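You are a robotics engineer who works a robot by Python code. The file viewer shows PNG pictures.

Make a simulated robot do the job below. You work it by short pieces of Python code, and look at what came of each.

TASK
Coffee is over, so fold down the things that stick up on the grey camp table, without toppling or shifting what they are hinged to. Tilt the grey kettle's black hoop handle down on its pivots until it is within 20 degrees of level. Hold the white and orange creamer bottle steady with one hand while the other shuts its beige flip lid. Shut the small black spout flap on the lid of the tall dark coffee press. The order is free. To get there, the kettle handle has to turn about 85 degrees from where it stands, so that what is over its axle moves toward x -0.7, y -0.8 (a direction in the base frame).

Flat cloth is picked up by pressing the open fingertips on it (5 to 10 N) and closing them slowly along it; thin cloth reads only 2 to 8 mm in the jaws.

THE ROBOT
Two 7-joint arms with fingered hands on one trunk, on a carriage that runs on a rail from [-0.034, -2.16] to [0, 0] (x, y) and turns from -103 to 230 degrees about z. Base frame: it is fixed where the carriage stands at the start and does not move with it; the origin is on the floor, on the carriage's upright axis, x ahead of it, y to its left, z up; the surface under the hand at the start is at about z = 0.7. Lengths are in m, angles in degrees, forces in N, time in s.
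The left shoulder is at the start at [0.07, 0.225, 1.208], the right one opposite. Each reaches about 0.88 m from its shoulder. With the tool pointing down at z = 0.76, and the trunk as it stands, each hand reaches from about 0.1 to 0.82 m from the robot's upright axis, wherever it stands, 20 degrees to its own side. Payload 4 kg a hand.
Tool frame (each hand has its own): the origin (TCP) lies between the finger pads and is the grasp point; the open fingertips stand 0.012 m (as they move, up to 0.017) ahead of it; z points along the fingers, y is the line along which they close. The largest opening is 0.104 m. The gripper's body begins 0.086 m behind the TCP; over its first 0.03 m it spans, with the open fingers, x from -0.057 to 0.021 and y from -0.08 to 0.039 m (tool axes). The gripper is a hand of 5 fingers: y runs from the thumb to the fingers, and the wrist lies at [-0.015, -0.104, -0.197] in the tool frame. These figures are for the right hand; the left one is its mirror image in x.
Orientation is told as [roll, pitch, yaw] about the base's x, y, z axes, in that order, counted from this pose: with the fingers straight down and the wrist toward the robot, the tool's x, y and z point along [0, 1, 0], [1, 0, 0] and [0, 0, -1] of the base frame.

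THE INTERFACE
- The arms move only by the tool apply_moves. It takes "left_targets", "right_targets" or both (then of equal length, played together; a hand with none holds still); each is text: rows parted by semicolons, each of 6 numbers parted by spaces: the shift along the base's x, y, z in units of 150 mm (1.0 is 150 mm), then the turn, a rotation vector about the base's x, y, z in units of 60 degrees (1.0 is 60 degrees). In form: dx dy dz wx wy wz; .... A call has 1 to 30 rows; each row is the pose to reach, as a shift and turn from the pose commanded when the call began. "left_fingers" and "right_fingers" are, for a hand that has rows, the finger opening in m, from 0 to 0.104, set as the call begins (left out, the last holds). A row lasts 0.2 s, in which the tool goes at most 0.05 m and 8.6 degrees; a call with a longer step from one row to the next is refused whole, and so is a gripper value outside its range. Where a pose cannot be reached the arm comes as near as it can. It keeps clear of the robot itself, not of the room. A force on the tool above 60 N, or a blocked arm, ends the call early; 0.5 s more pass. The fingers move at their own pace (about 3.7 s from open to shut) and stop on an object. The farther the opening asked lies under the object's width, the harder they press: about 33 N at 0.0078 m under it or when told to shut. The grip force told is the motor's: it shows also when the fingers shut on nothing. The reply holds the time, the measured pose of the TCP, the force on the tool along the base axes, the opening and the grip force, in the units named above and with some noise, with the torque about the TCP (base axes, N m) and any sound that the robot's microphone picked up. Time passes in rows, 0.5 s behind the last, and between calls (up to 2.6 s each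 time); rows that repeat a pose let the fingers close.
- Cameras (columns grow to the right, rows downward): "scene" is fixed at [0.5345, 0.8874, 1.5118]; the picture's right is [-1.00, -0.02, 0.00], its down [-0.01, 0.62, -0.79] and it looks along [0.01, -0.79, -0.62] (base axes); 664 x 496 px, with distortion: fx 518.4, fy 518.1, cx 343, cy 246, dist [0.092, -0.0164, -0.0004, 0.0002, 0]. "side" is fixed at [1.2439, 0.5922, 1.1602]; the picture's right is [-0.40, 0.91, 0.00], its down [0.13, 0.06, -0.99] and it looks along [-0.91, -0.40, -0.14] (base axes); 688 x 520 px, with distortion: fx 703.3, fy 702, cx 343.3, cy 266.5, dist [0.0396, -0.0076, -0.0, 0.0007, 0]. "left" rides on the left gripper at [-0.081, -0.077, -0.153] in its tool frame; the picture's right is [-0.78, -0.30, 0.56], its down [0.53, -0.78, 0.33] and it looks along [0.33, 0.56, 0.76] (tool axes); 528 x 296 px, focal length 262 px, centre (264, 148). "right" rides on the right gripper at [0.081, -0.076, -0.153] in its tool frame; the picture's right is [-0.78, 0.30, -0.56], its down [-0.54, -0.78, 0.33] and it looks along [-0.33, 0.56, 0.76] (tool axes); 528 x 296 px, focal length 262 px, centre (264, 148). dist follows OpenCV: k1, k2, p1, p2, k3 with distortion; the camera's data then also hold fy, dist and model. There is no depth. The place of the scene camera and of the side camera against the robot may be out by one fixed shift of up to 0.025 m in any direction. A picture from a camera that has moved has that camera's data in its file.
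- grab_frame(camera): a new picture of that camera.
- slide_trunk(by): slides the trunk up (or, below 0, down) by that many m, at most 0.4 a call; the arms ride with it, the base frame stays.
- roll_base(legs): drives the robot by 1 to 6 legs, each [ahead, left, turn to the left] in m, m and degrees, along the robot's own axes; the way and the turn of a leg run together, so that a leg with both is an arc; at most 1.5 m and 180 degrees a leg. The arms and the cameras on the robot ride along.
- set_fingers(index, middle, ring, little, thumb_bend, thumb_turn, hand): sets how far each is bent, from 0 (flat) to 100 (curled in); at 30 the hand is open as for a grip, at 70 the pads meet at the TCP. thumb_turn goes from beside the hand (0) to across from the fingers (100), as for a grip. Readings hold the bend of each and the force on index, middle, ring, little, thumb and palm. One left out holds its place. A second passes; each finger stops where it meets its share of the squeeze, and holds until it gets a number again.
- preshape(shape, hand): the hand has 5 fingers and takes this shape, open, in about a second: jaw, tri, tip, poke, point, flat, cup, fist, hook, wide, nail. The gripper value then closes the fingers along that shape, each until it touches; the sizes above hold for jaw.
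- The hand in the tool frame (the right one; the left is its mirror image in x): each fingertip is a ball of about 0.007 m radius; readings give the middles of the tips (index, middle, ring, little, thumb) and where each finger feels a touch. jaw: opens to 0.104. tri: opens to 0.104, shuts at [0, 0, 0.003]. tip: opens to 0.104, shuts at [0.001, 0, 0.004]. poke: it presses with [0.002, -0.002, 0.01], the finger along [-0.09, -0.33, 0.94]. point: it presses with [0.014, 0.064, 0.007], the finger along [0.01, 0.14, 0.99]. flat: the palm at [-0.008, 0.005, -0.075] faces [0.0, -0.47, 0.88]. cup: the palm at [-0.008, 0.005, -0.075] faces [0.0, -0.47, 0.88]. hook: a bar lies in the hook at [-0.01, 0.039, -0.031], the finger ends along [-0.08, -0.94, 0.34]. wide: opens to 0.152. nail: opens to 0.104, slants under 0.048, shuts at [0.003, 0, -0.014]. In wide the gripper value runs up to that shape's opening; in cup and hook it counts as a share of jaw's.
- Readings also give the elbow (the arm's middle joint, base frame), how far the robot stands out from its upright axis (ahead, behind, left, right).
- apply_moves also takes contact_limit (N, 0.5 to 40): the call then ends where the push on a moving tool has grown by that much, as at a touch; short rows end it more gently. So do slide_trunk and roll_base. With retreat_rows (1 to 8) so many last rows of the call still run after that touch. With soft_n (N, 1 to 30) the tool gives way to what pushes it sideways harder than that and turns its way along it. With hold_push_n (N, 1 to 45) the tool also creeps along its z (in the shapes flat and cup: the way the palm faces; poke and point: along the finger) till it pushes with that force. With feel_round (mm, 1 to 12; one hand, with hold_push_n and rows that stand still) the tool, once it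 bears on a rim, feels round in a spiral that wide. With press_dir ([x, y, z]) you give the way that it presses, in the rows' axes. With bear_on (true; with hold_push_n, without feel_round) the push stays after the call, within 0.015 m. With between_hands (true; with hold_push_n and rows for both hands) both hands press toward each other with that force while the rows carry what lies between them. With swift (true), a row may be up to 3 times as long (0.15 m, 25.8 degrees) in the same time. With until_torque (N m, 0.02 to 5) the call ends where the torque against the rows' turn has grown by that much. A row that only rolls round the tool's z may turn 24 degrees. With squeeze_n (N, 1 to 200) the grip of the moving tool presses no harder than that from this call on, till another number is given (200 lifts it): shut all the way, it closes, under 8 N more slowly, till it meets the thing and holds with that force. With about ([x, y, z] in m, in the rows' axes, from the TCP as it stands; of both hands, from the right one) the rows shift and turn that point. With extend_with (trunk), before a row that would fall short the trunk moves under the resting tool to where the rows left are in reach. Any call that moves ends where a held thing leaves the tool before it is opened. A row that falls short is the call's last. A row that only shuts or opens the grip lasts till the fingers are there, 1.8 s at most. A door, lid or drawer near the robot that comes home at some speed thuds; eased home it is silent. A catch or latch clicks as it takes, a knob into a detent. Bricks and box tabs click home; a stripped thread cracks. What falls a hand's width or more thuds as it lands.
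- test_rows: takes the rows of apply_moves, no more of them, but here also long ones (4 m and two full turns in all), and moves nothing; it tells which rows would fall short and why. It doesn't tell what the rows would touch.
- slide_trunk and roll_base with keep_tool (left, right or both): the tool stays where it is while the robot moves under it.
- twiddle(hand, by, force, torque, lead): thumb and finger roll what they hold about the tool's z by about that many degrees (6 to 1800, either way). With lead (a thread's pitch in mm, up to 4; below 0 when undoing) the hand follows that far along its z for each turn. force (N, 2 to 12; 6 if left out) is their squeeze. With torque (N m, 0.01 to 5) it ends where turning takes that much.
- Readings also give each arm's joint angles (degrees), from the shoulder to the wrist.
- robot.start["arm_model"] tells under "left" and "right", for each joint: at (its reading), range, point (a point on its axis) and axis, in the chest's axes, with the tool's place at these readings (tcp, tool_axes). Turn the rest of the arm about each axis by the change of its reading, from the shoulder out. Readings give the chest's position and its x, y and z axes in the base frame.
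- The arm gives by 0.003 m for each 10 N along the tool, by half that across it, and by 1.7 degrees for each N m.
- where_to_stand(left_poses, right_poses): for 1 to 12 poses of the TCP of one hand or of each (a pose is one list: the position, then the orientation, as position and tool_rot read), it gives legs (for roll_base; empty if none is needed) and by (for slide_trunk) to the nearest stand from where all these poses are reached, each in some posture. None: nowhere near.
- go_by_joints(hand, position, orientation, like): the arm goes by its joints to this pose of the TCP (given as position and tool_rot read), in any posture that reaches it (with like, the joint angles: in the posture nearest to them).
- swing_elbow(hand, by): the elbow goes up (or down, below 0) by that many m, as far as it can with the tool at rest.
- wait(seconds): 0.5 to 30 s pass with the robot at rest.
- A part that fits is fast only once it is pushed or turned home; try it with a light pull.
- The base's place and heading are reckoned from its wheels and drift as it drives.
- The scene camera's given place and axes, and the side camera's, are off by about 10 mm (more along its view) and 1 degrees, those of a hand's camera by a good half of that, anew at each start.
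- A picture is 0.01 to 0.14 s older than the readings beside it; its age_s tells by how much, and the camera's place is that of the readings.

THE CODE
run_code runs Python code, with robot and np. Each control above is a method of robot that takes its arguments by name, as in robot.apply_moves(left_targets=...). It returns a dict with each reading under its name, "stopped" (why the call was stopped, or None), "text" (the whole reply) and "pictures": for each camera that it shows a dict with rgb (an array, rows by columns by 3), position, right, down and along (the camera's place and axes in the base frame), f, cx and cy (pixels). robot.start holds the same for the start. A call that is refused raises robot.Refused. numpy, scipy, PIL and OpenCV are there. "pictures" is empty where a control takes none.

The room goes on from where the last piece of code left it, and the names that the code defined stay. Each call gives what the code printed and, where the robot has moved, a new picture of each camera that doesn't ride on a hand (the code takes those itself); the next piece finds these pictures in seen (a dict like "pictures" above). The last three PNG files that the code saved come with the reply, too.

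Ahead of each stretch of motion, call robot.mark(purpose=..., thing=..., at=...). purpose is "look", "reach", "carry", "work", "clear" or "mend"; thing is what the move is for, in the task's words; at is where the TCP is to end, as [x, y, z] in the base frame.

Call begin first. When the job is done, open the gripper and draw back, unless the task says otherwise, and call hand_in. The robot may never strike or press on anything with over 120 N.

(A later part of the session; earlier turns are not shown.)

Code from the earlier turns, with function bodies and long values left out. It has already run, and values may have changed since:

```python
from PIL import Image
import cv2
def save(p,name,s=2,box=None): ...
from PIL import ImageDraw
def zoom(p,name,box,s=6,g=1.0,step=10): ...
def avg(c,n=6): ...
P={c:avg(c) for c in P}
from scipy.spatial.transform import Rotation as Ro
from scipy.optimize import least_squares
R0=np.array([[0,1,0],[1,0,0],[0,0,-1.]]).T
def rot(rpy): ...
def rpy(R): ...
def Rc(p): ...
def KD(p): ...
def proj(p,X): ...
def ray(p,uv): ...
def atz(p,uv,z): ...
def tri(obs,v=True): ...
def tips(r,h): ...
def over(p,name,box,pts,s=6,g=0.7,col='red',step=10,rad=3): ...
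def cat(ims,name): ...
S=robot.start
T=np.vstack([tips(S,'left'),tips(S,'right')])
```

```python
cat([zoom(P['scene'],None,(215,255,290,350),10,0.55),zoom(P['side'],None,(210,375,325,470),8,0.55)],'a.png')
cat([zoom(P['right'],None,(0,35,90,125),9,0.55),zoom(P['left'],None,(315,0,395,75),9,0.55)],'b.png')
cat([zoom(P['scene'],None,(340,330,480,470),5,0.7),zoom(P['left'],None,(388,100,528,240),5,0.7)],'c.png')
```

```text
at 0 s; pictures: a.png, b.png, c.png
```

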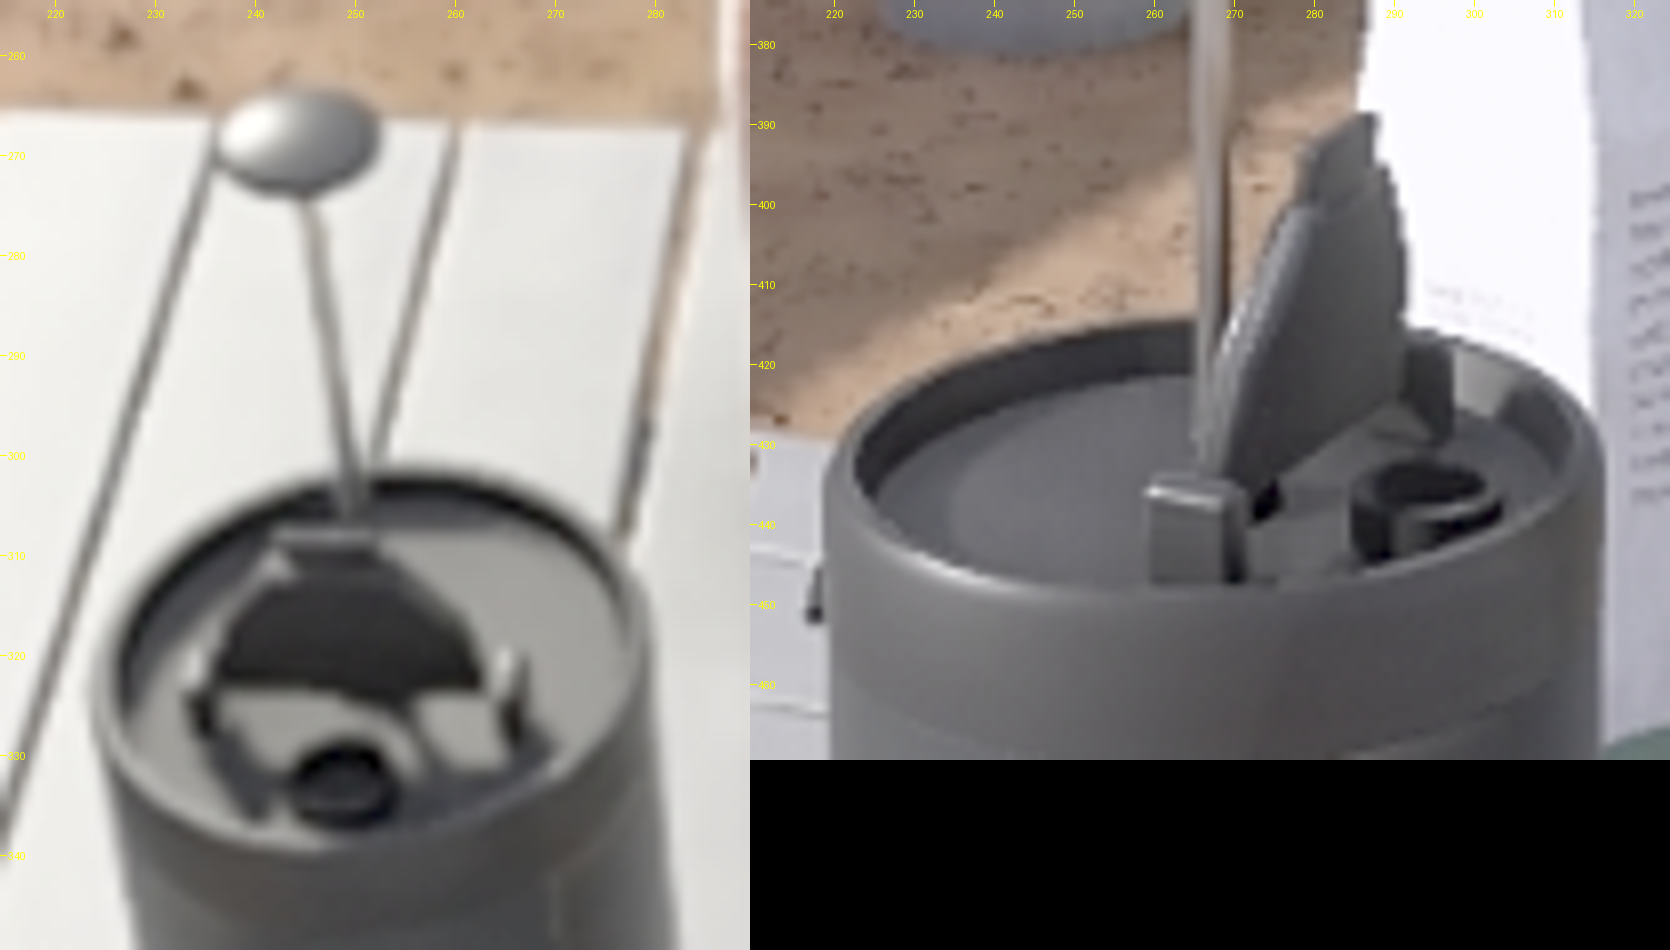

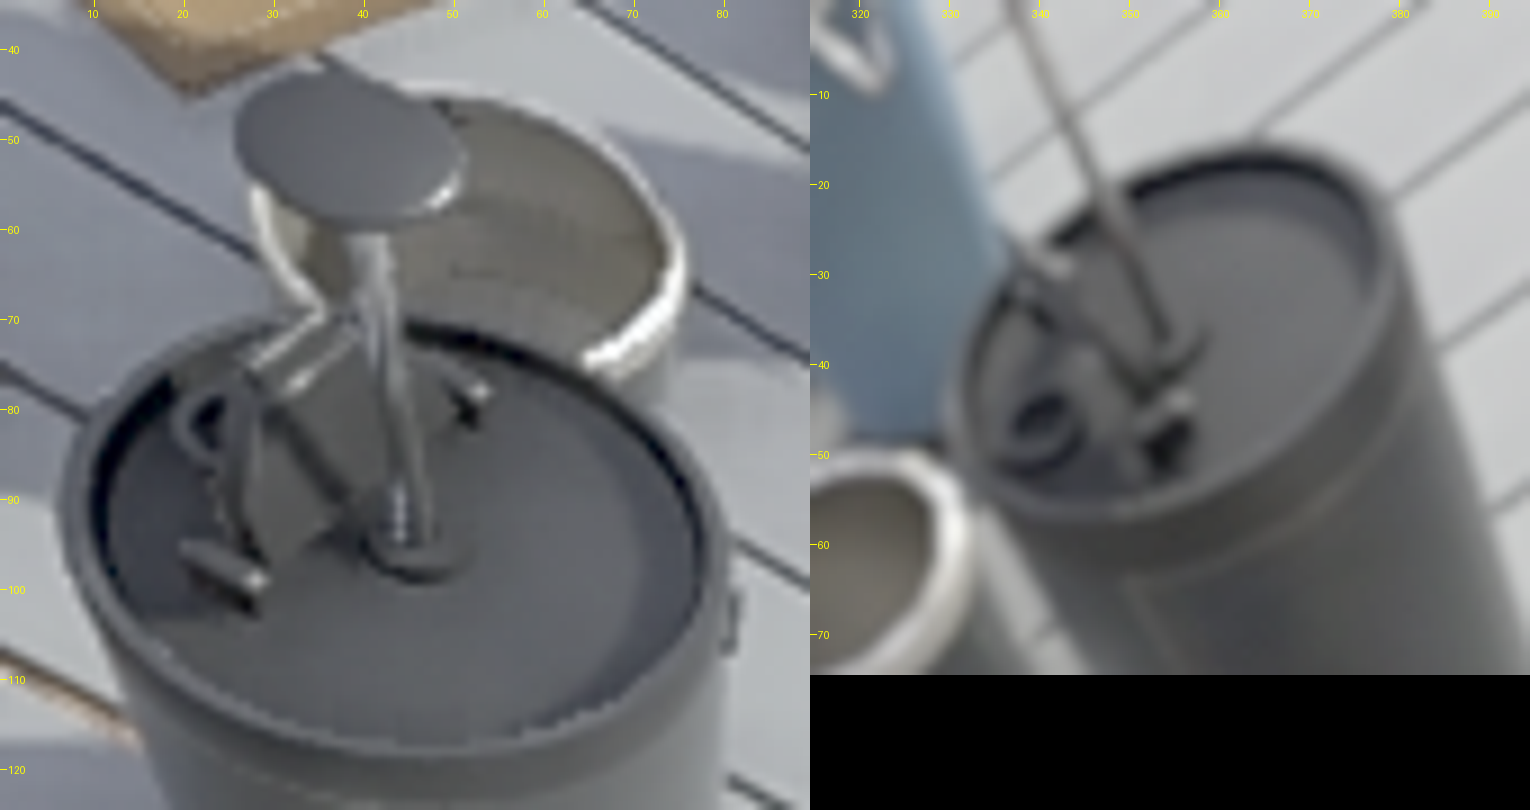

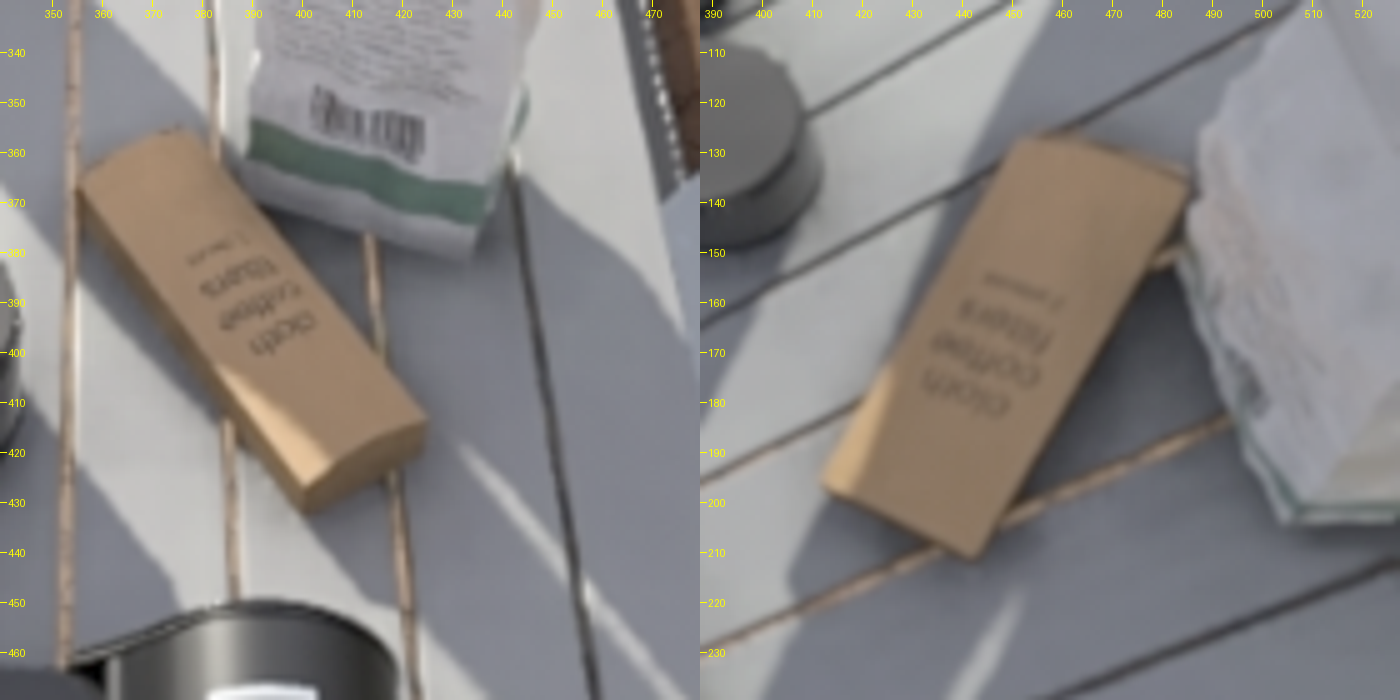

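```python
CAMS=['scene','side','left','right']
RAW={c+'0':(c,P[c]) for c in CAMS}
def corr(p,d):
    q=dict(p);R=Rc(p)
    q['position']=p['position']+R.T@d[:3]
    R2=Ro.from_rotvec(d[3:]).as_matrix()@R
    q['right'],q['down'],q['along']=R2
    return q
known=[('scene0',T[5],(297,68.3)),('scene0',T[9],(368.3,67.7)),('scene0',T[4],(528.6,286.5)),('scene0',T[3],(430.5,295.5)),('scene0',T[2],(424.5,299)),
('side0',T[5],(91,93.5)),('side0',T[6],(77.5,95.5)),('side0',T[7],(64.7,92.3)),('side0',T[8],(52.5,73.5)),('side0',T[9],(154.5,101.5)),
('side0',T[0],(490.5,191.5)),('side0',T[1],(506,194)),('side0',T[2],(521.7,190.3)),('side0',T[3],(537.7,172)),
('left0',T[0],(256,138)),('left0',T[1],(242,149)),('left0',T[2],(224.5,156.5)),
('right0',T[5],(283,137.5)),('right0',T[6],(297.5,148.5)),('right0',T[7],(315,156.5))]
feat={'btop':{'scene0':(306.2,208),'side0':(107.5,330.3),'right0':(177.5,199.2)},
'btab':{'scene0':(284.5,178),'side0':(58.5,291.3),'right0':(215,179.5)},
'knob':{'scene0':(244.3,268.7),'side0':(267,319),'right0':(38.5,51)},
'hole':{'scene0':(248.7,331.5),'side0':(293.7,435.7),'left0':(340,46)},
'ftab':{'scene0':(247,308.3),'side0':(283,391.5),'right0':(31.3,72.5),'left0':(337.5,28)},
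'lugA':{'scene0':(234,321.5),'side0':(264.7,435.3),'right0':(50,76.3)},
'lugB':{'scene0':(265.3,321.5),'side0':(292,416.5),'right0':(24.5,97),'left0':(353.7,45)},
'tin':{'scene0':(322.5,391.5),'left0':(389,123.5)},
'cup':{'scene0':(177.5,406.5),'left0':(317.5,64),'right0':(51.5,61)},
'box1':{'scene0':(424.7,413.5),'left0':(442.5,211.5)},
'box2':{'scene0':(401,426),'left0':(411.5,196)},
'box3':{'scene0':(355.3,365),'left0':(451,127.5)},
'box4':{'scene0':(377.5,355.5),'left0':(485.5,136)},
'pad':{'scene0':(150,486.5),'left0':(294.5,93),'right0':(20.5,45.5)},
'kknob':{'scene0':(246.5,491),'side0':(595.3,462.7)},
'kspout':{'scene0':(197.3,448),'side0':(498.3,503.5),'left0':(257,100)},
'kg1':{'scene0':(212.5,435.5),'side0':(548.5,403.7)},
}
def BA(x0=None):
    names=list(feat)
    X0=np.array([tri([(RAW[k][1],uv) for k,uv in feat[n].items()],False) for n in names])
    def res(x):
        D={c:x[6*i:6*i+6] for i,c in enumerate(CAMS)}
        Q={k:corr(p,D[c]) for k,(c,p) in RAW.items()}
        X=x[27:].reshape(-1,3);r=[]
        for k,Y,uv in known:r.append((proj(Q[k],Y)[0]-uv)/1.0)
        for n,Y in zip(names,X):
            for k,uv in feat[n].items():r.append((proj(Q[k],Y)[0]-uv)/0.7)
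        sh=x[24:27]
        for c in CAMS:
            if c in('scene','side'): r+= [(D[c][:3]-Rc(P[c])@sh)/np.array([.007,.007,.012]),D[c][3:]/np.radians(.8)]
            else: r+=[D[c][:3]/.004,D[c][3:]/np.radians(.5)]
        r.append(sh/.012)
        return np.concatenate(r)
    s=least_squares(res,np.r_[np.zeros(27),X0.ravel()],loss='soft_l1',x_scale=.01)
    D={c:s.x[6*i:6*i+6] for i,c in enumerate(CAMS)}
    Q={k:corr(p,D[c]) for k,(c,p) in RAW.items()}
    F=dict(zip(names,s.x[27:].reshape(-1,3)))
    C=np.sqrt(np.diag(np.linalg.inv(s.jac.T@s.jac)))[27:].reshape(-1,3)
    for c in CAMS:print(c,D[c][:3],np.degrees(D[c][3:]))
    print([np.round(proj(Q[k],Y)[0]-uv,1).tolist() for k,Y,uv in known])
    for n,c in zip(names,C):print(n,F[n],c,[np.round(proj(Q[k],F[n])[0]-uv,1).tolist() for k,uv in feat[n].items()])
    return D,Q,F
D,Q,F=BA()
```

```text
scene [-0.0076  0.0066  0.0037] [-1.2739  0.0214  0.2718]
side [ 0.0022  0.0166 -0.0073] [ 0.3613 -0.3823  0.2535]
left [-0.0035 -0.0035 -0.0032] [-0.5046  0.3802  0.0762]
right [-0.0023 -0.0053  0.0013] [-0.1724  0.1035 -0.7583]
[[-0.2, 0.1], [0.4, 0.1], [-0.4, -1.1], [0.1, 0.2], [-0.4, -0.4], [-2.0, -0.5], [-0.6, -1.2], [-0.3, -0.2], [1.8, 1.1], [0.4, 0.3], [1.0, 0.2], [0.4, -0.4], [0.0, -0.4], [-0.2, 1.1], [-0.0, 0.4], [0.2, 0.1], [-0.1, -0.3], [0.1, -0.0], [0.0, -0.2], [-0.6, 0.4]]
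btop [0.6295 0.0306 0.9519] [0.0017 0.0014 0.0011] [[-0.6, -0.1], [-0.1, -0.1], [-0.4, 0.4]]
btab [0.67   0.0014 1.0018] [0.0015 0.0014 0.0011] [[0.4, -0.2], [0.2, 0.3], [0.5, -0.4]]
knob [0.7007 0.2826 1.0032] [0.0014 0.0014 0.0012] [[0.2, 0.1], [0.1, -0.0], [0.2, -0.1]]
hole [0.701  0.3098 0.8958] [0.0018 0.0015 0.0013] [[-0.1, 0.2], [0.1, -0.0], [0.2, -0.2]]
ftab [0.7008 0.299  0.9363] [0.0017 0.0014 0.0013] [[0.3, 0.2], [0.3, 0.2], [0.1, -0.2], [0.1, -1.4]]
lugA [0.7264 0.2938 0.9027] [0.0018 0.0016 0.0014] [[0.1, -0.3], [0.0, 0.1], [-0.1, -0.1]]
lugB [0.6757 0.2943 0.9033] [0.0018 0.0014 0.0012] [[0.3, 0.0], [-0.4, -0.0], [-0.1, 0.1], [-0.6, 0.1]]
tin [0.5861 0.3135 0.7539] [0.0026 0.0025 0.0033] [[-0.1, -0.1], [0.0, 0.2]]
cup [0.819  0.3633 0.7769] [0.0028 0.0022 0.0027] [[0.3, -0.0], [-1.3, 0.3], [0.5, 0.0]]
box1 [0.4066 0.3297 0.7204] [0.0026 0.0028 0.0043] [[0.1, 0.1], [-0.0, -0.2]]
box2 [0.4508 0.3571 0.7232] [0.0025 0.0025 0.0039] [[-0.2, -0.1], [0.0, 0.3]]
box3 [0.5276 0.2317 0.727 ] [0.0028 0.0031 0.0041] [[0.3, 0.2], [-0.0, -0.3]]
box4 [0.4851 0.2018 0.7219] [0.0028 0.0036 0.0046] [[-0.3, -0.2], [0.0, 0.4]]
pad [0.8484 0.4559 0.7061] [0.0034 0.0023 0.0033] [[-0.5, -0.2], [0.7, 0.3], [-0.4, 0.1]]
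kknob [0.6592 0.5677 0.9007] [0.0019 0.0013 0.0017] [[-0.1, 0.7], [-0.3, -0.2]]
kspout [0.7348 0.5042 0.8861] [0.0021 0.0015 0.0018] [[0.1, 0.0], [0.1, 0.0], [0.1, -0.4]]
kg1 [0.6987 0.5336 0.9587] [0.0018 0.0013 0.0017] [[-0.0, 0.0], [-0.0, -0.0]]
at 0 s; pictures: none, as the robot has not moved
```

```python
def atplane(p,uv,o,n):
    d=ray(p,uv); return p['position']+d*((o-p['position'])@n)/(d@n)
Z=np.array([0,0,1.])
kf=np.array([-.655,-.7556,0]);ka=np.array([.7556,-.655,0]);kc=F['kknob']
for n,uv in dict(piv1=(530,494),piv2=(652,461.5),g1=(548.5,403.7),g2=(649.5,389),top_o=(605,373.5),top_i=(607,389.5),leg1=(528.5,455),leg2=(658,425),lidc=(594.5,478)).items():
    X=atplane(Q['side0'],uv,kc,kf);print(n,X,round((X-kc)@ka,4))
# handle plane from scene
for uv in [(212.5,435.5),(228,447),(245,463),(260,480),(270,493)]:
    print('scene',atplane(Q['scene0'],uv,kc,kf))
# silhouettes: closest distance of ray to vertical axis
def prof(p,uv,c):
    d=ray(p,uv);o=p['position'];t=((c-o)[:2]@d[:2])/(d[:2]@d[:2]);X=o+t*d
    return round(np.linalg.norm((X-c)[:2]),4),round(X[2],4)
print('kettle',[prof(Q['side0'],uv,kc) for uv in [(517,473),(676,497),(481,497)]])
bc=F['btop']
print('bottle side',[prof(Q['side0'],uv,bc) for uv in [(84.5,335),(130,329),(84.3,363),(132.7,360),(80,388),(139,385),(74,410),(147,406)]])
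print('bottle scene',[prof(Q['scene0'],uv,bc) for uv in [(293,212),(319,212),(293,227),(320.5,226),(289,240),(325,240),(286.5,255),(329,255),(286.5,265),(330.5,265),(288,280),(330.5,280),(290,295),(330,295),(291.5,305),(329.5,303)]])
pc=F['knob']
print('press',[prof(Q['side0'],uv,pc) for uv in [(218.5,434),(316.3,432),(253.3,319.5),(280.3,319),(264.7,360),(269.5,360)]])
bo=F['btab']-bc;bo[2]=0;bo/=np.linalg.norm(bo);print(bo,np.degrees(np.arctan2(bo[1],bo[0])))
cat([zoom(Q['scene0'],None,(272,168,326,235),9,0.9),zoom(Q['side0'],None,(50,280,140,370),7,0.9),zoom(Q['right0'],None,(150,160,225,225),8,0.9)],'a.png')
```

```text
piv1 [0.7097 0.5239 0.8867] 0.0668
piv2 [0.6094 0.6109 0.8898] -0.0658
g1 [0.6985 0.5336 0.9586] 0.0521
g2 [0.6159 0.6052 0.956 ] -0.0572
top_o [0.6549 0.5714 0.9759] -0.0056
top_i [0.6525 0.5735 0.962 ] -0.0088
leg1 [0.712  0.522  0.9195] 0.0699
leg2 [0.6061 0.6137 0.9221] -0.0702
lidc [0.6589 0.568  0.8872] -0.0004
scene [0.6989 0.5333 0.9582]
scene [0.6756 0.5534 0.9676]
scene [0.6529 0.5732 0.9693]
scene [0.6345 0.5891 0.9644]
scene [0.623  0.5991 0.9575]
kettle [(np.float64(0.0615), np.float64(0.8837)), (np.float64(0.0606), np.float64(0.885)), (np.float64(0.0907), np.float64(0.8603))]
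bottle side [(np.float64(0.0248), np.float64(0.9483)), (np.float64(0.0249), np.float64(0.9516)), (np.float64(0.0264), np.float64(0.9154)), (np.float64(0.0266), np.float64(0.9142)), (np.float64(0.0322), np.float64(0.8864)), (np.float64(0.0327), np.float64(0.8833)), (np.float64(0.0397), np.float64(0.8611)), (np.float64(0.0409), np.float64(0.8567))]
bottle scene [(np.float64(0.025), np.float64(0.944)), (np.float64(0.0261), np.float64(0.9415)), (np.float64(0.027), np.float64(0.9083)), (np.float64(0.0283), np.float64(0.9078)), (np.float64(0.0369), np.float64(0.877)), (np.float64(0.0367), np.float64(0.8728)), (np.float64(0.0443), np.float64(0.8391)), (np.float64(0.0445), np.float64(0.8337)), (np.float64(0.0459), np.float64(0.8125)), (np.float64(0.0473), np.float64(0.8067)), (np.float64(0.0453), np.float64(0.7707)), (np.float64(0.0469), np.float64(0.7645)), (np.float64(0.0434), np.float64(0.7267)), (np.float64(0.0453), np.float64(0.7204)), (np.float64(0.0418), np.float64(0.6962)), (np.float64(0.0439), np.float64(0.696))]
press [(np.float64(0.0457), np.float64(0.896)), (np.float64(0.0451), np.float64(0.8944)), (np.float64(0.0125), np.float64(1.003)), (np.float64(0.0121), np.float64(1.003)), (np.float64(0.0025), np.float64(0.9645)), (np.float64(0.0019), np.float64(0.9643))]
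[ 0.811 -0.585  0.   ] -35.80414003774168
at 0 s; pictures: a.png
```

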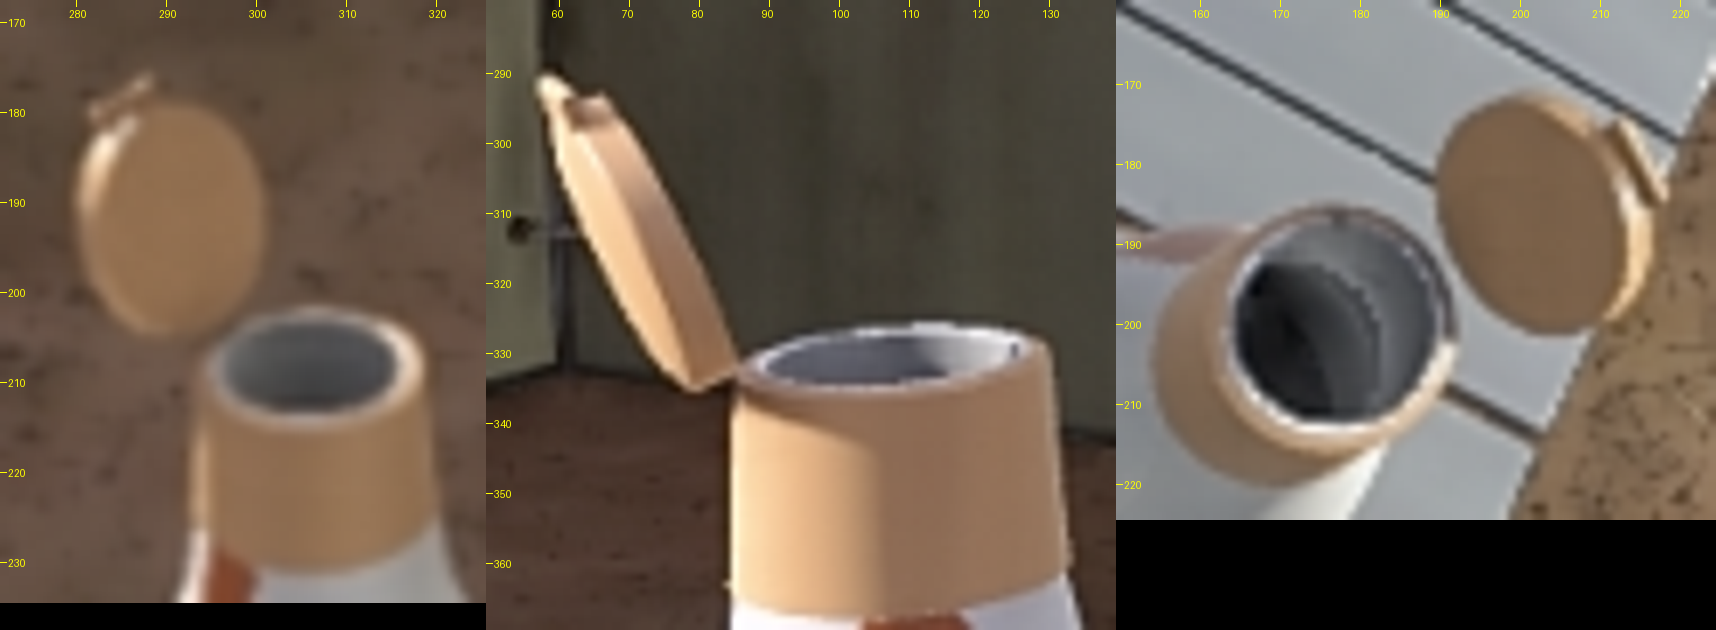

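```python
from scipy.interpolate import CubicSpline, PchipInterpolator
from scipy.spatial.transform import Slerp
CMD={h:[np.array(S['arm_model'][h]['tcp'])+np.array([0,0,1.208]),rot([0,0,0])] for h in('left','right')}
print(CMD['left'][0],CMD['right'][0])
def rows(h,poses):
    p0,Rr=CMD[h]
    return '; '.join(' '.join('%.5f'%v for v in np.r_[(p-p0)/.15,Ro.from_matrix(R@Rr.T).as_rotvec(degrees=True)/60]) for p,R in poses)
def show(r,hs=('left','right')):
    print('t',r['time'],'stopped:',r['stopped'])
    for h in hs:
        print(h,*[(k,r.get(h+'_'+k)) for k in['position','tool_rot','contact_force','moment','grip_width','gripper_force','finger forces','bend','joint angles','elbow']],sep='\n   ')
    for l in r['text'].split('\n'):
        if not l.startswith(('left_','right_','time','trunk','robot x','stands','chest axes')) or 'touch' in l:print(l)
def move(left=None,right=None,**kw):
    global last
    a={h+'_targets':rows(h,ps) for h,ps in(('left',left),('right',right)) if ps}
    r=robot.apply_moves(**a,**kw);last=r
    for h,ps in(('left',left),('right',right)):
        if ps:
            if r['stopped']: CMD[h]=[np.array(r[h+'_position']),rot(r[h+'_tool_rot'])]
            else: CMD[h]=[ps[-1][0].copy(),ps[-1][1].copy()]
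            print(h,'err',np.array(r[h+'_position'])-ps[-1][0])
    show(r,[h for h,ps in(('left',left),('right',right)) if ps]);return r
def test(left=None,right=None):
    for h,ps in(('left',left),('right',right)):
        if ps:
            q=[CMD[h]]+list(ps)
            print(h,len(ps),'max step',max(np.linalg.norm(a[0]-b[0]) for a,b in zip(q,q[1:])),max(np.degrees(Ro.from_matrix(a[1]@b[1].T).magnitude()) for a,b in zip(q,q[1:])))
    print(robot.test_rows(**{h+'_targets':rows(h,ps) for h,ps in(('left',left),('right',right)) if ps})['text'])
def bez(C,n,ease=True):
    from math import comb
    C=np.array(C);m=len(C)-1;t=np.linspace(0,1,400)[:,None]
    B=sum(comb(m,i)*t**i*(1-t)**(m-i)*C[i] for i in range(m+1))
    s=np.r_[0,np.cumsum(np.linalg.norm(np.diff(B,axis=0),axis=1))];s/=s[-1]
    u=np.arange(1,n+1)/n
    if ease:u=.25*u+.75*(3*u**2-2*u**3)
    return np.array([np.interp(u,s,B[:,k]) for k in range(3)]).T,u
def path(h,C,R1,n,off=np.zeros(3),rend=1.0,start=None,rbeg=0.):
    p0,Ra=start or CMD[h]
    B,u=bez([p0+Ra@off]+list(C),n)
    sl=Slerp([0,1],Ro.from_matrix([Ra,R1]))
    Rs=sl(np.clip((u-rbeg)/(rend-rbeg),0,1)).as_matrix()
    return [(b-R@off,R) for b,R in zip(B,Rs)]
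kp=np.array([kc[0],kc[1],.888])
def kball(phi,r,o=.0145):
    a=np.radians(phi);return kp+r*(np.sin(a)*kf+np.cos(a)*Z)+o*(-np.cos(a)*kf+np.sin(a)*Z)
Rk=rot([0,8,30]);print(Rk)
tip=np.array([-.014,.063,0.])
robot.mark(purpose='reach',thing="grey kettle's black hoop handle",at=(kball(0,.079,.026)-Rk@tip).tolist())
r=robot.preshape(shape='point',hand='left');show(r,['left']);print(r['left_fingertips'])
def pic(c,n=4): 
    p=avg(c,n);q=corr(p,D[c]);q['raw']=p;return q
TT=tips(r,'left')
cat([over(pic('scene'),None,(400,170,560,320),TT,5),over(pic('side'),None,(460,70,590,220),TT,5)],'a.png')
save(pic('left'),'b.png')
```

```text
[0.3998 0.4397 1.1167] [0.5737 0.0189 1.2217]
[[-0.5     0.8576 -0.1205]
 [ 0.866   0.4951 -0.0696]
 [ 0.     -0.1392 -0.9903]]
t 1.6 stopped: None
left
   ('position', [0.3992, 0.4394, 1.1169])
   ('tool_rot', [0.0, 0.0, 0.0])
   ('contact_force', [-0.2, 0.6, -0.1])
   ('moment', [0.02, 0.02, -0.02])
   ('grip_width', 0.0)
   ('gripper_force', 0.1)
   ('finger forces', [0.0, 0.0, 0.0, 0.1, 0.0, 0.1])
   ('bend', [26.0, 98.0, 97.0, 95.0, 100.0, 59.0])
   ('joint angles', [-8.0, 70.5, 44.6, 125.4, 77.6, -96.1, 20.9])
   ('elbow', [0.0709, 0.5515, 1.1052])
chest position: [0.0006, 0.0004, 1.2075]
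[[-0.0144, 0.0619, 0.0014], [0.009, -0.0062, -0.0548], [0.0249, -0.0094, -0.0579], [0.0381, -0.0121, -0.0586], [-0.0188, 0.0324, -0.027]]
at 2 s; pictures: scene, side, a.png, b.png
```

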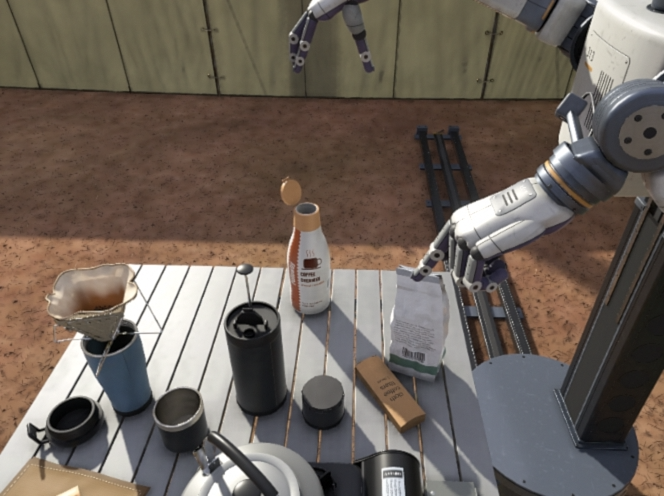

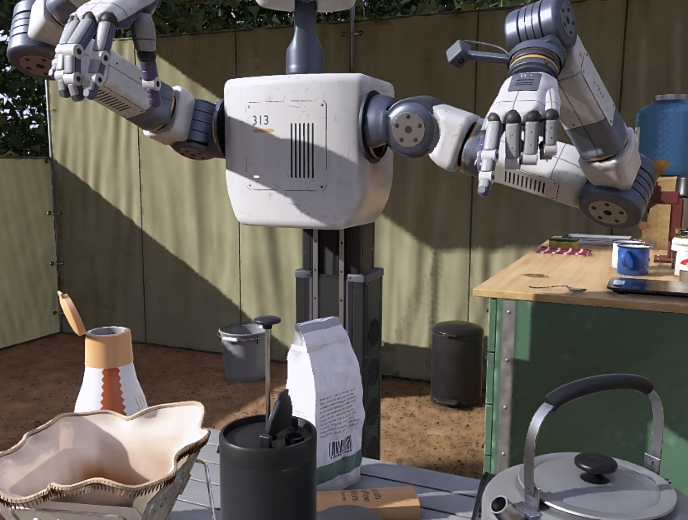

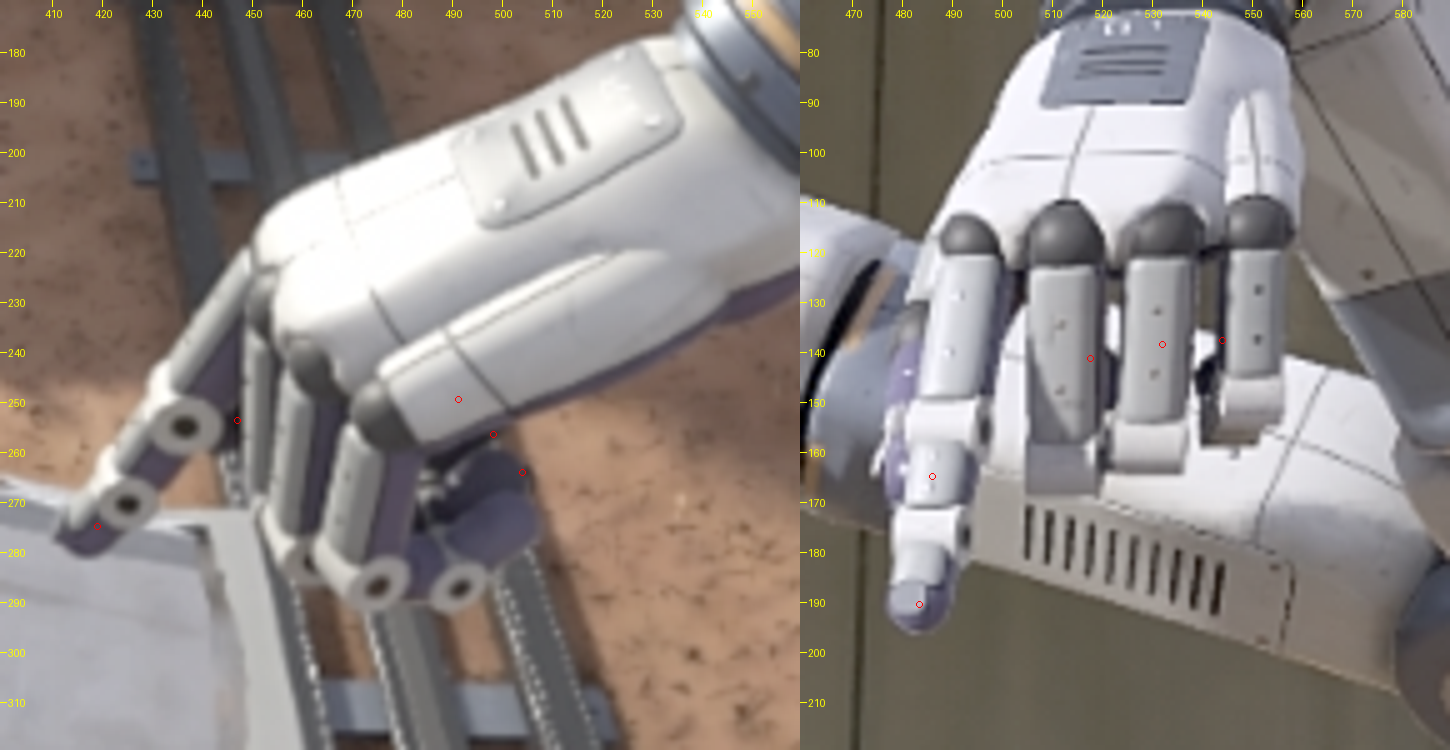

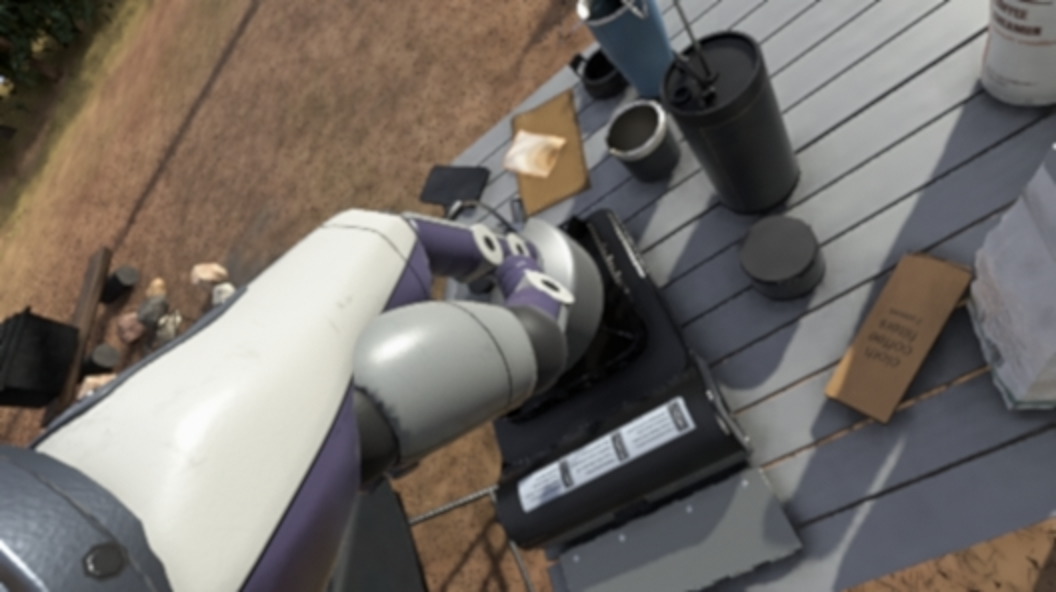

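```python
tip=np.array([-.0143,.0625,0.001])
Rk=rot([0,4,30])
pre=kball(0,.080,.027)
cur=CMD['left'][0]+CMD['left'][1]@tip
A=path('left',[cur+[.12,.085,0],pre+[0.005,0.005,.13],pre],Rk,14,tip)
for p,R in A:print(p+R@tip)
arc=[(kball(a,.079+.002*a/85)-Rk@tip,Rk) for a in np.linspace(0,85,10)]
Rf=rot([0,-12,-25]);Rb=rot([0,0,-36])
test(left=A+arc+[(np.array([.65,.35,.97])-Rf@tip,Rf),(np.array([.69,.285,.925])-Rf@tip,Rf),(np.array([.7,.32,.91])-Rf@tip,Rf),(np.array([.6,.25,1.05])-Rf@tip,Rf),(bc+bo*.07+Z*.04-Rb@tip,Rb),(bc-bo*.01+Z*.015-Rb@tip,Rb)])
def Rside(head,tilt=0):
    a=np.radians(head);z=np.array([np.cos(a),np.sin(a),0]);x=Z;y=np.cross(z,x)
    R=np.array([x,y,z]).T
    fw=.6*y+.8*z;ax=np.cross(Z,fw)
    return Ro.from_rotvec(ax*np.radians(tilt)).as_matrix()@R
for hd,tl in[(65,10),(80,10)]:
    Rr=Rside(hd,tl);print(rpy(Rr))
    g=np.array([bc[0],bc[1],.81]);pg=g-Rr[:,2]*.09
    test(right=path('right',[np.array([.56,-.15,1.15]),pg+[-.03,-.1,.05],pg],Rr,24,rend=.9)+[(g,Rr)])
```

```text
[0.4705 0.4313 1.1157]
[0.4844 0.4412 1.1155]
[0.5028 0.4546 1.1149]
[0.5249 0.4708 1.1134]
[0.5495 0.4892 1.1106]
[0.5756 0.509  1.1055]
[0.602  0.5293 1.0972]
[0.627  0.5488 1.0844]
[0.6485 0.5658 1.0659]
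[0.6641 0.5782 1.0424]
[0.6728 0.5851 1.0174]
[0.6763 0.5878 0.9951]
[0.677  0.5884 0.9781]
[0.6768 0.5881 0.968 ]
left 30 max step 0.2716477761246069 57.10524442913865
every row is in reach
left fingertips at the last pose, as now bent (base frame): [[0.621, 0.037, 0.966], [0.579, 0.096, 1.022], [0.586, 0.111, 1.026], [0.592, 0.122, 1.026], [0.594, 0.05, 0.994]]
[ 81.9707   5.9804 -25.4201]
right 25 max step 0.08999999999999998 5.5014778821656956
every row is in reach
right fingertips at the last pose, as now bent (base frame): [[0.684, 0.009, 0.809], [0.682, 0.008, 0.792], [0.678, 0.003, 0.776], [0.666, -0.014, 0.764], [0.577, 0.058, 0.815]]
[ 81.9707   5.9804 -10.4201]
right 25 max step 0.08999999999999998 5.2881318436604
every row is in reach
right fingertips at the last pose, as now bent (base frame): [[0.687, 0.024, 0.809], [0.686, 0.023, 0.792], [0.684, 0.017, 0.776], [0.677, -0.003, 0.764], [0.572, 0.043, 0.815]]
at 2 s; pictures: scene, side
```

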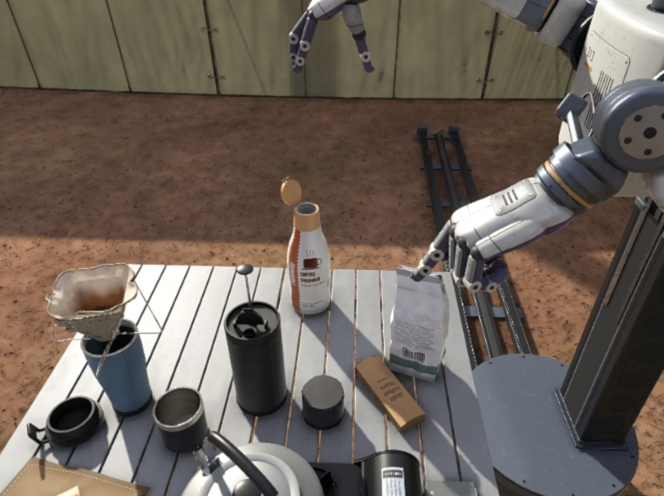

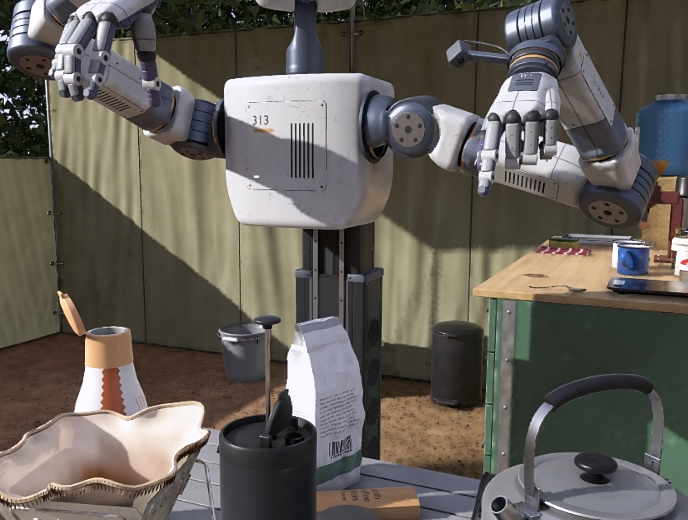

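```python
robot.mark(purpose='reach',thing="grey kettle's black hoop handle",at=A[-1][0].tolist())
r=move(left=A)
TT=tips(r,'left');print(TT[0])
Q1={c:pic(c) for c in ['scene','side','left']};r1=r
def hoop(phi):
    a=np.radians(phi);u=np.sin(a)*kf+np.cos(a)*Z
    return np.array([kp+ka*s+u*h for s,h in[(.067,0),(.07,.033),(.054,.069),(.025,.079),(0,.081),(-.025,.079),(-.054,.069),(-.07,.033),(-.067,0)]])
PT=np.vstack([TT[:1],hoop(0)])
cat([over(Q1['scene'],None,(170,376,330,496),PT,5),over(Q1['side'],None,(490,320,688,520),PT,4)],'a.png')
over(Q1['left'],'b.png',(0,0,528,296),PT,2.5,step=20)
```

```text
left err [ 0.0013  0.0003 -0.0018]
t 4.9 stopped: None
left
   ('position', [0.6171, 0.5697, 0.9716])
   ('tool_rot', [-0.1, 4.0, 30.0])
   ('contact_force', [0.3, -0.1, -0.7])
   ('moment', [0.0, 0.0, 0.03])
   ('grip_width', 0.0)
   ('gripper_force', 0.0)
   ('finger forces', [0.1, 0.0, 0.0, 0.1, 0.0, 0.0])
   ('bend', [29.0, 100.0, 100.0, 100.0, 99.0, 87.0])
   ('joint angles', [-55.7, 122.3, 26.1, 71.9, 95.9, -38.1, 42.8])
   ('elbow', [0.2384, 0.5062, 1.3008])
left joints allow a turn about the tool's z of: [50.0, -60.0]
chest position: [0.0006, 0.0003, 1.207]
[0.6749 0.588  0.9654]
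at 5 s; pictures: scene, side, a.png, b.png
```

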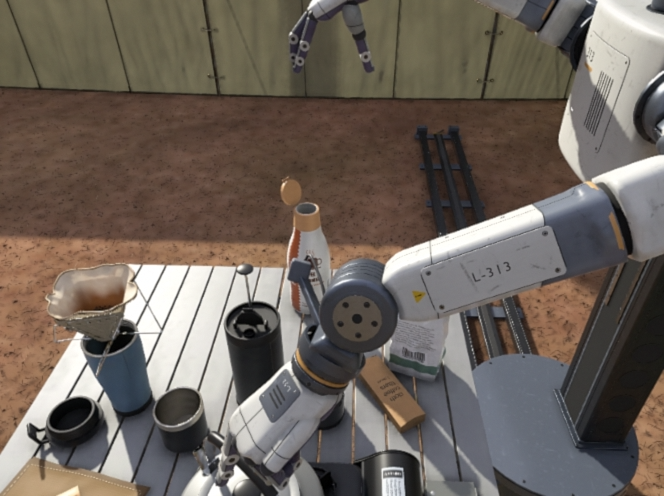

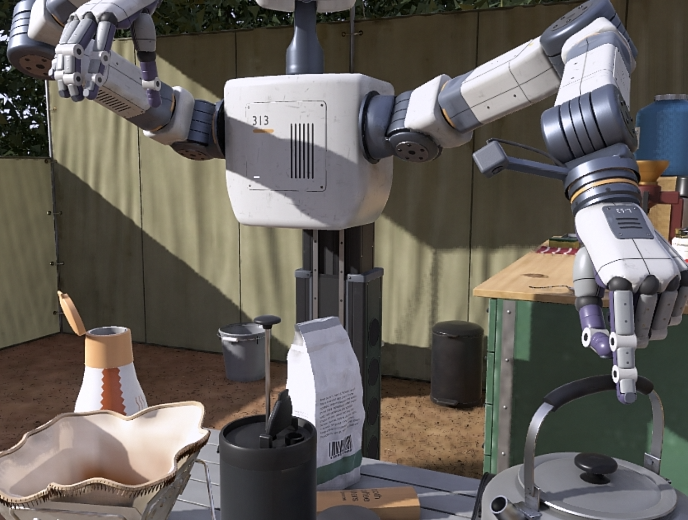

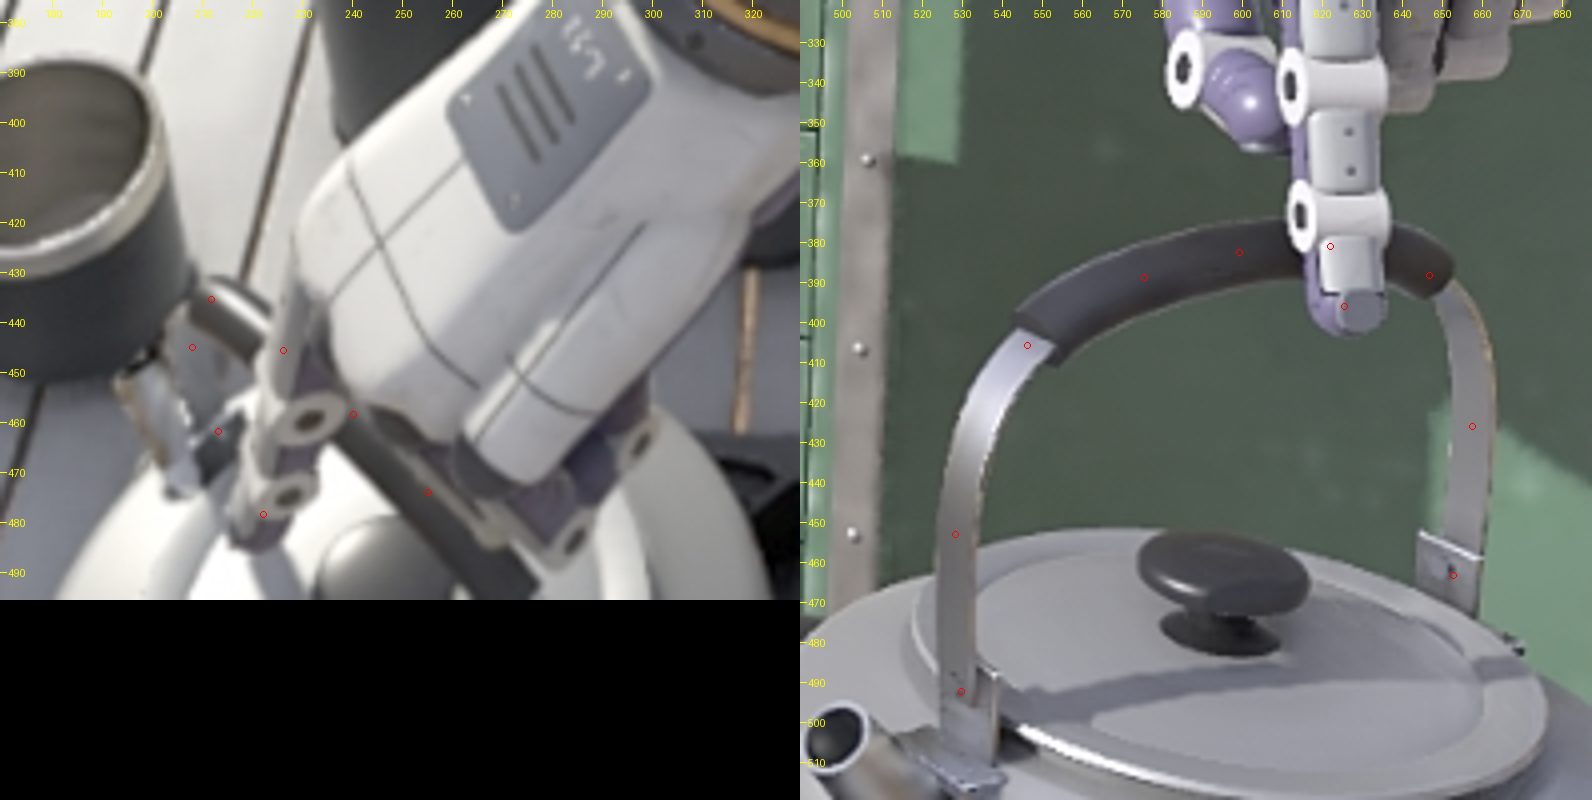

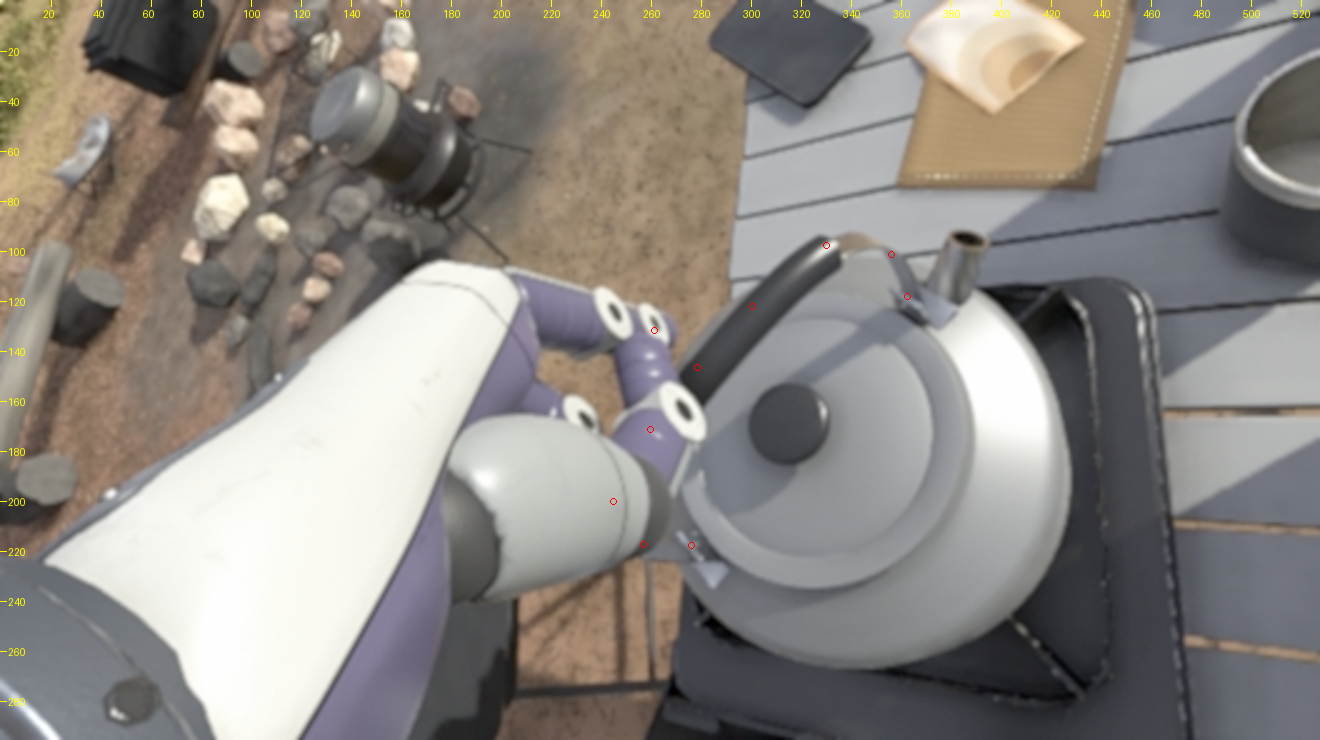

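```python
print(r['left_fingertips'])
tip=np.array([-.0138,.0598,.002])
print(CMD['left'][0]+Rk@tip)
arc=[(kball(0,.079,.020)-Rk@tip,Rk)]+[(kball(a,.079+.002*a/85)-Rk@tip,Rk) for a in np.linspace(0,85,26)]
robot.mark(purpose='work',thing="grey kettle's black hoop handle",at=arc[-1][0].tolist())
r=move(left=arc,contact_limit=5)
TT=tips(r,'left');print(TT[0],kball(85,.081))
Q2={c:pic(c) for c in ['scene','side','left']};r2=r
PT=np.vstack([TT[:1],hoop(85),F['kknob'],F['kspout']])
cat([over(Q2['scene'],None,(170,376,330,496),PT,5),over(Q2['side'],None,(470,350,688,520),PT,4)],'a.png')
over(Q2['left'],'b.png',(0,0,528,296),PT,2.5,step=20)
```

```text
[[-0.013, 0.0595, 0.0021], [0.0088, -0.0078, -0.0577], [0.0248, -0.0092, -0.0622], [0.0369, -0.0096, -0.0667], [-0.0177, 0.0314, -0.0272]]
[0.6742 0.5872 0.9672]
left err [-0.0012 -0.     -0.0017]
t 10.8 stopped: None
left
   ('position', [0.5475, 0.4899, 0.914])
   ('tool_rot', [-0.2, 4.0, 30.0])
   ('contact_force', [0.0, -0.7, -0.2])
   ('moment', [-0.01, -0.05, -0.01])
   ('grip_width', 0.0)
   ('gripper_force', 0.0)
   ('finger forces', [0.2, 0.0, 0.0, 0.1, 0.0, 0.0])
   ('bend', [28.0, 100.0, 100.0, 100.0, 99.0, 87.0])
   ('joint angles', [-48.8, 117.7, 17.3, 97.8, 65.6, -38.4, 77.4])
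   ('elbow', [0.2064, 0.523, 1.3026])
left joints allow a turn about the tool's z of: [20.0, -90.0]
chest position: [0.0008, 0.0004, 1.207]
[0.6084 0.5096 0.9091] [0.6071 0.5077 0.9095]
at 11 s; pictures: scene, side, a.png, b.png
```

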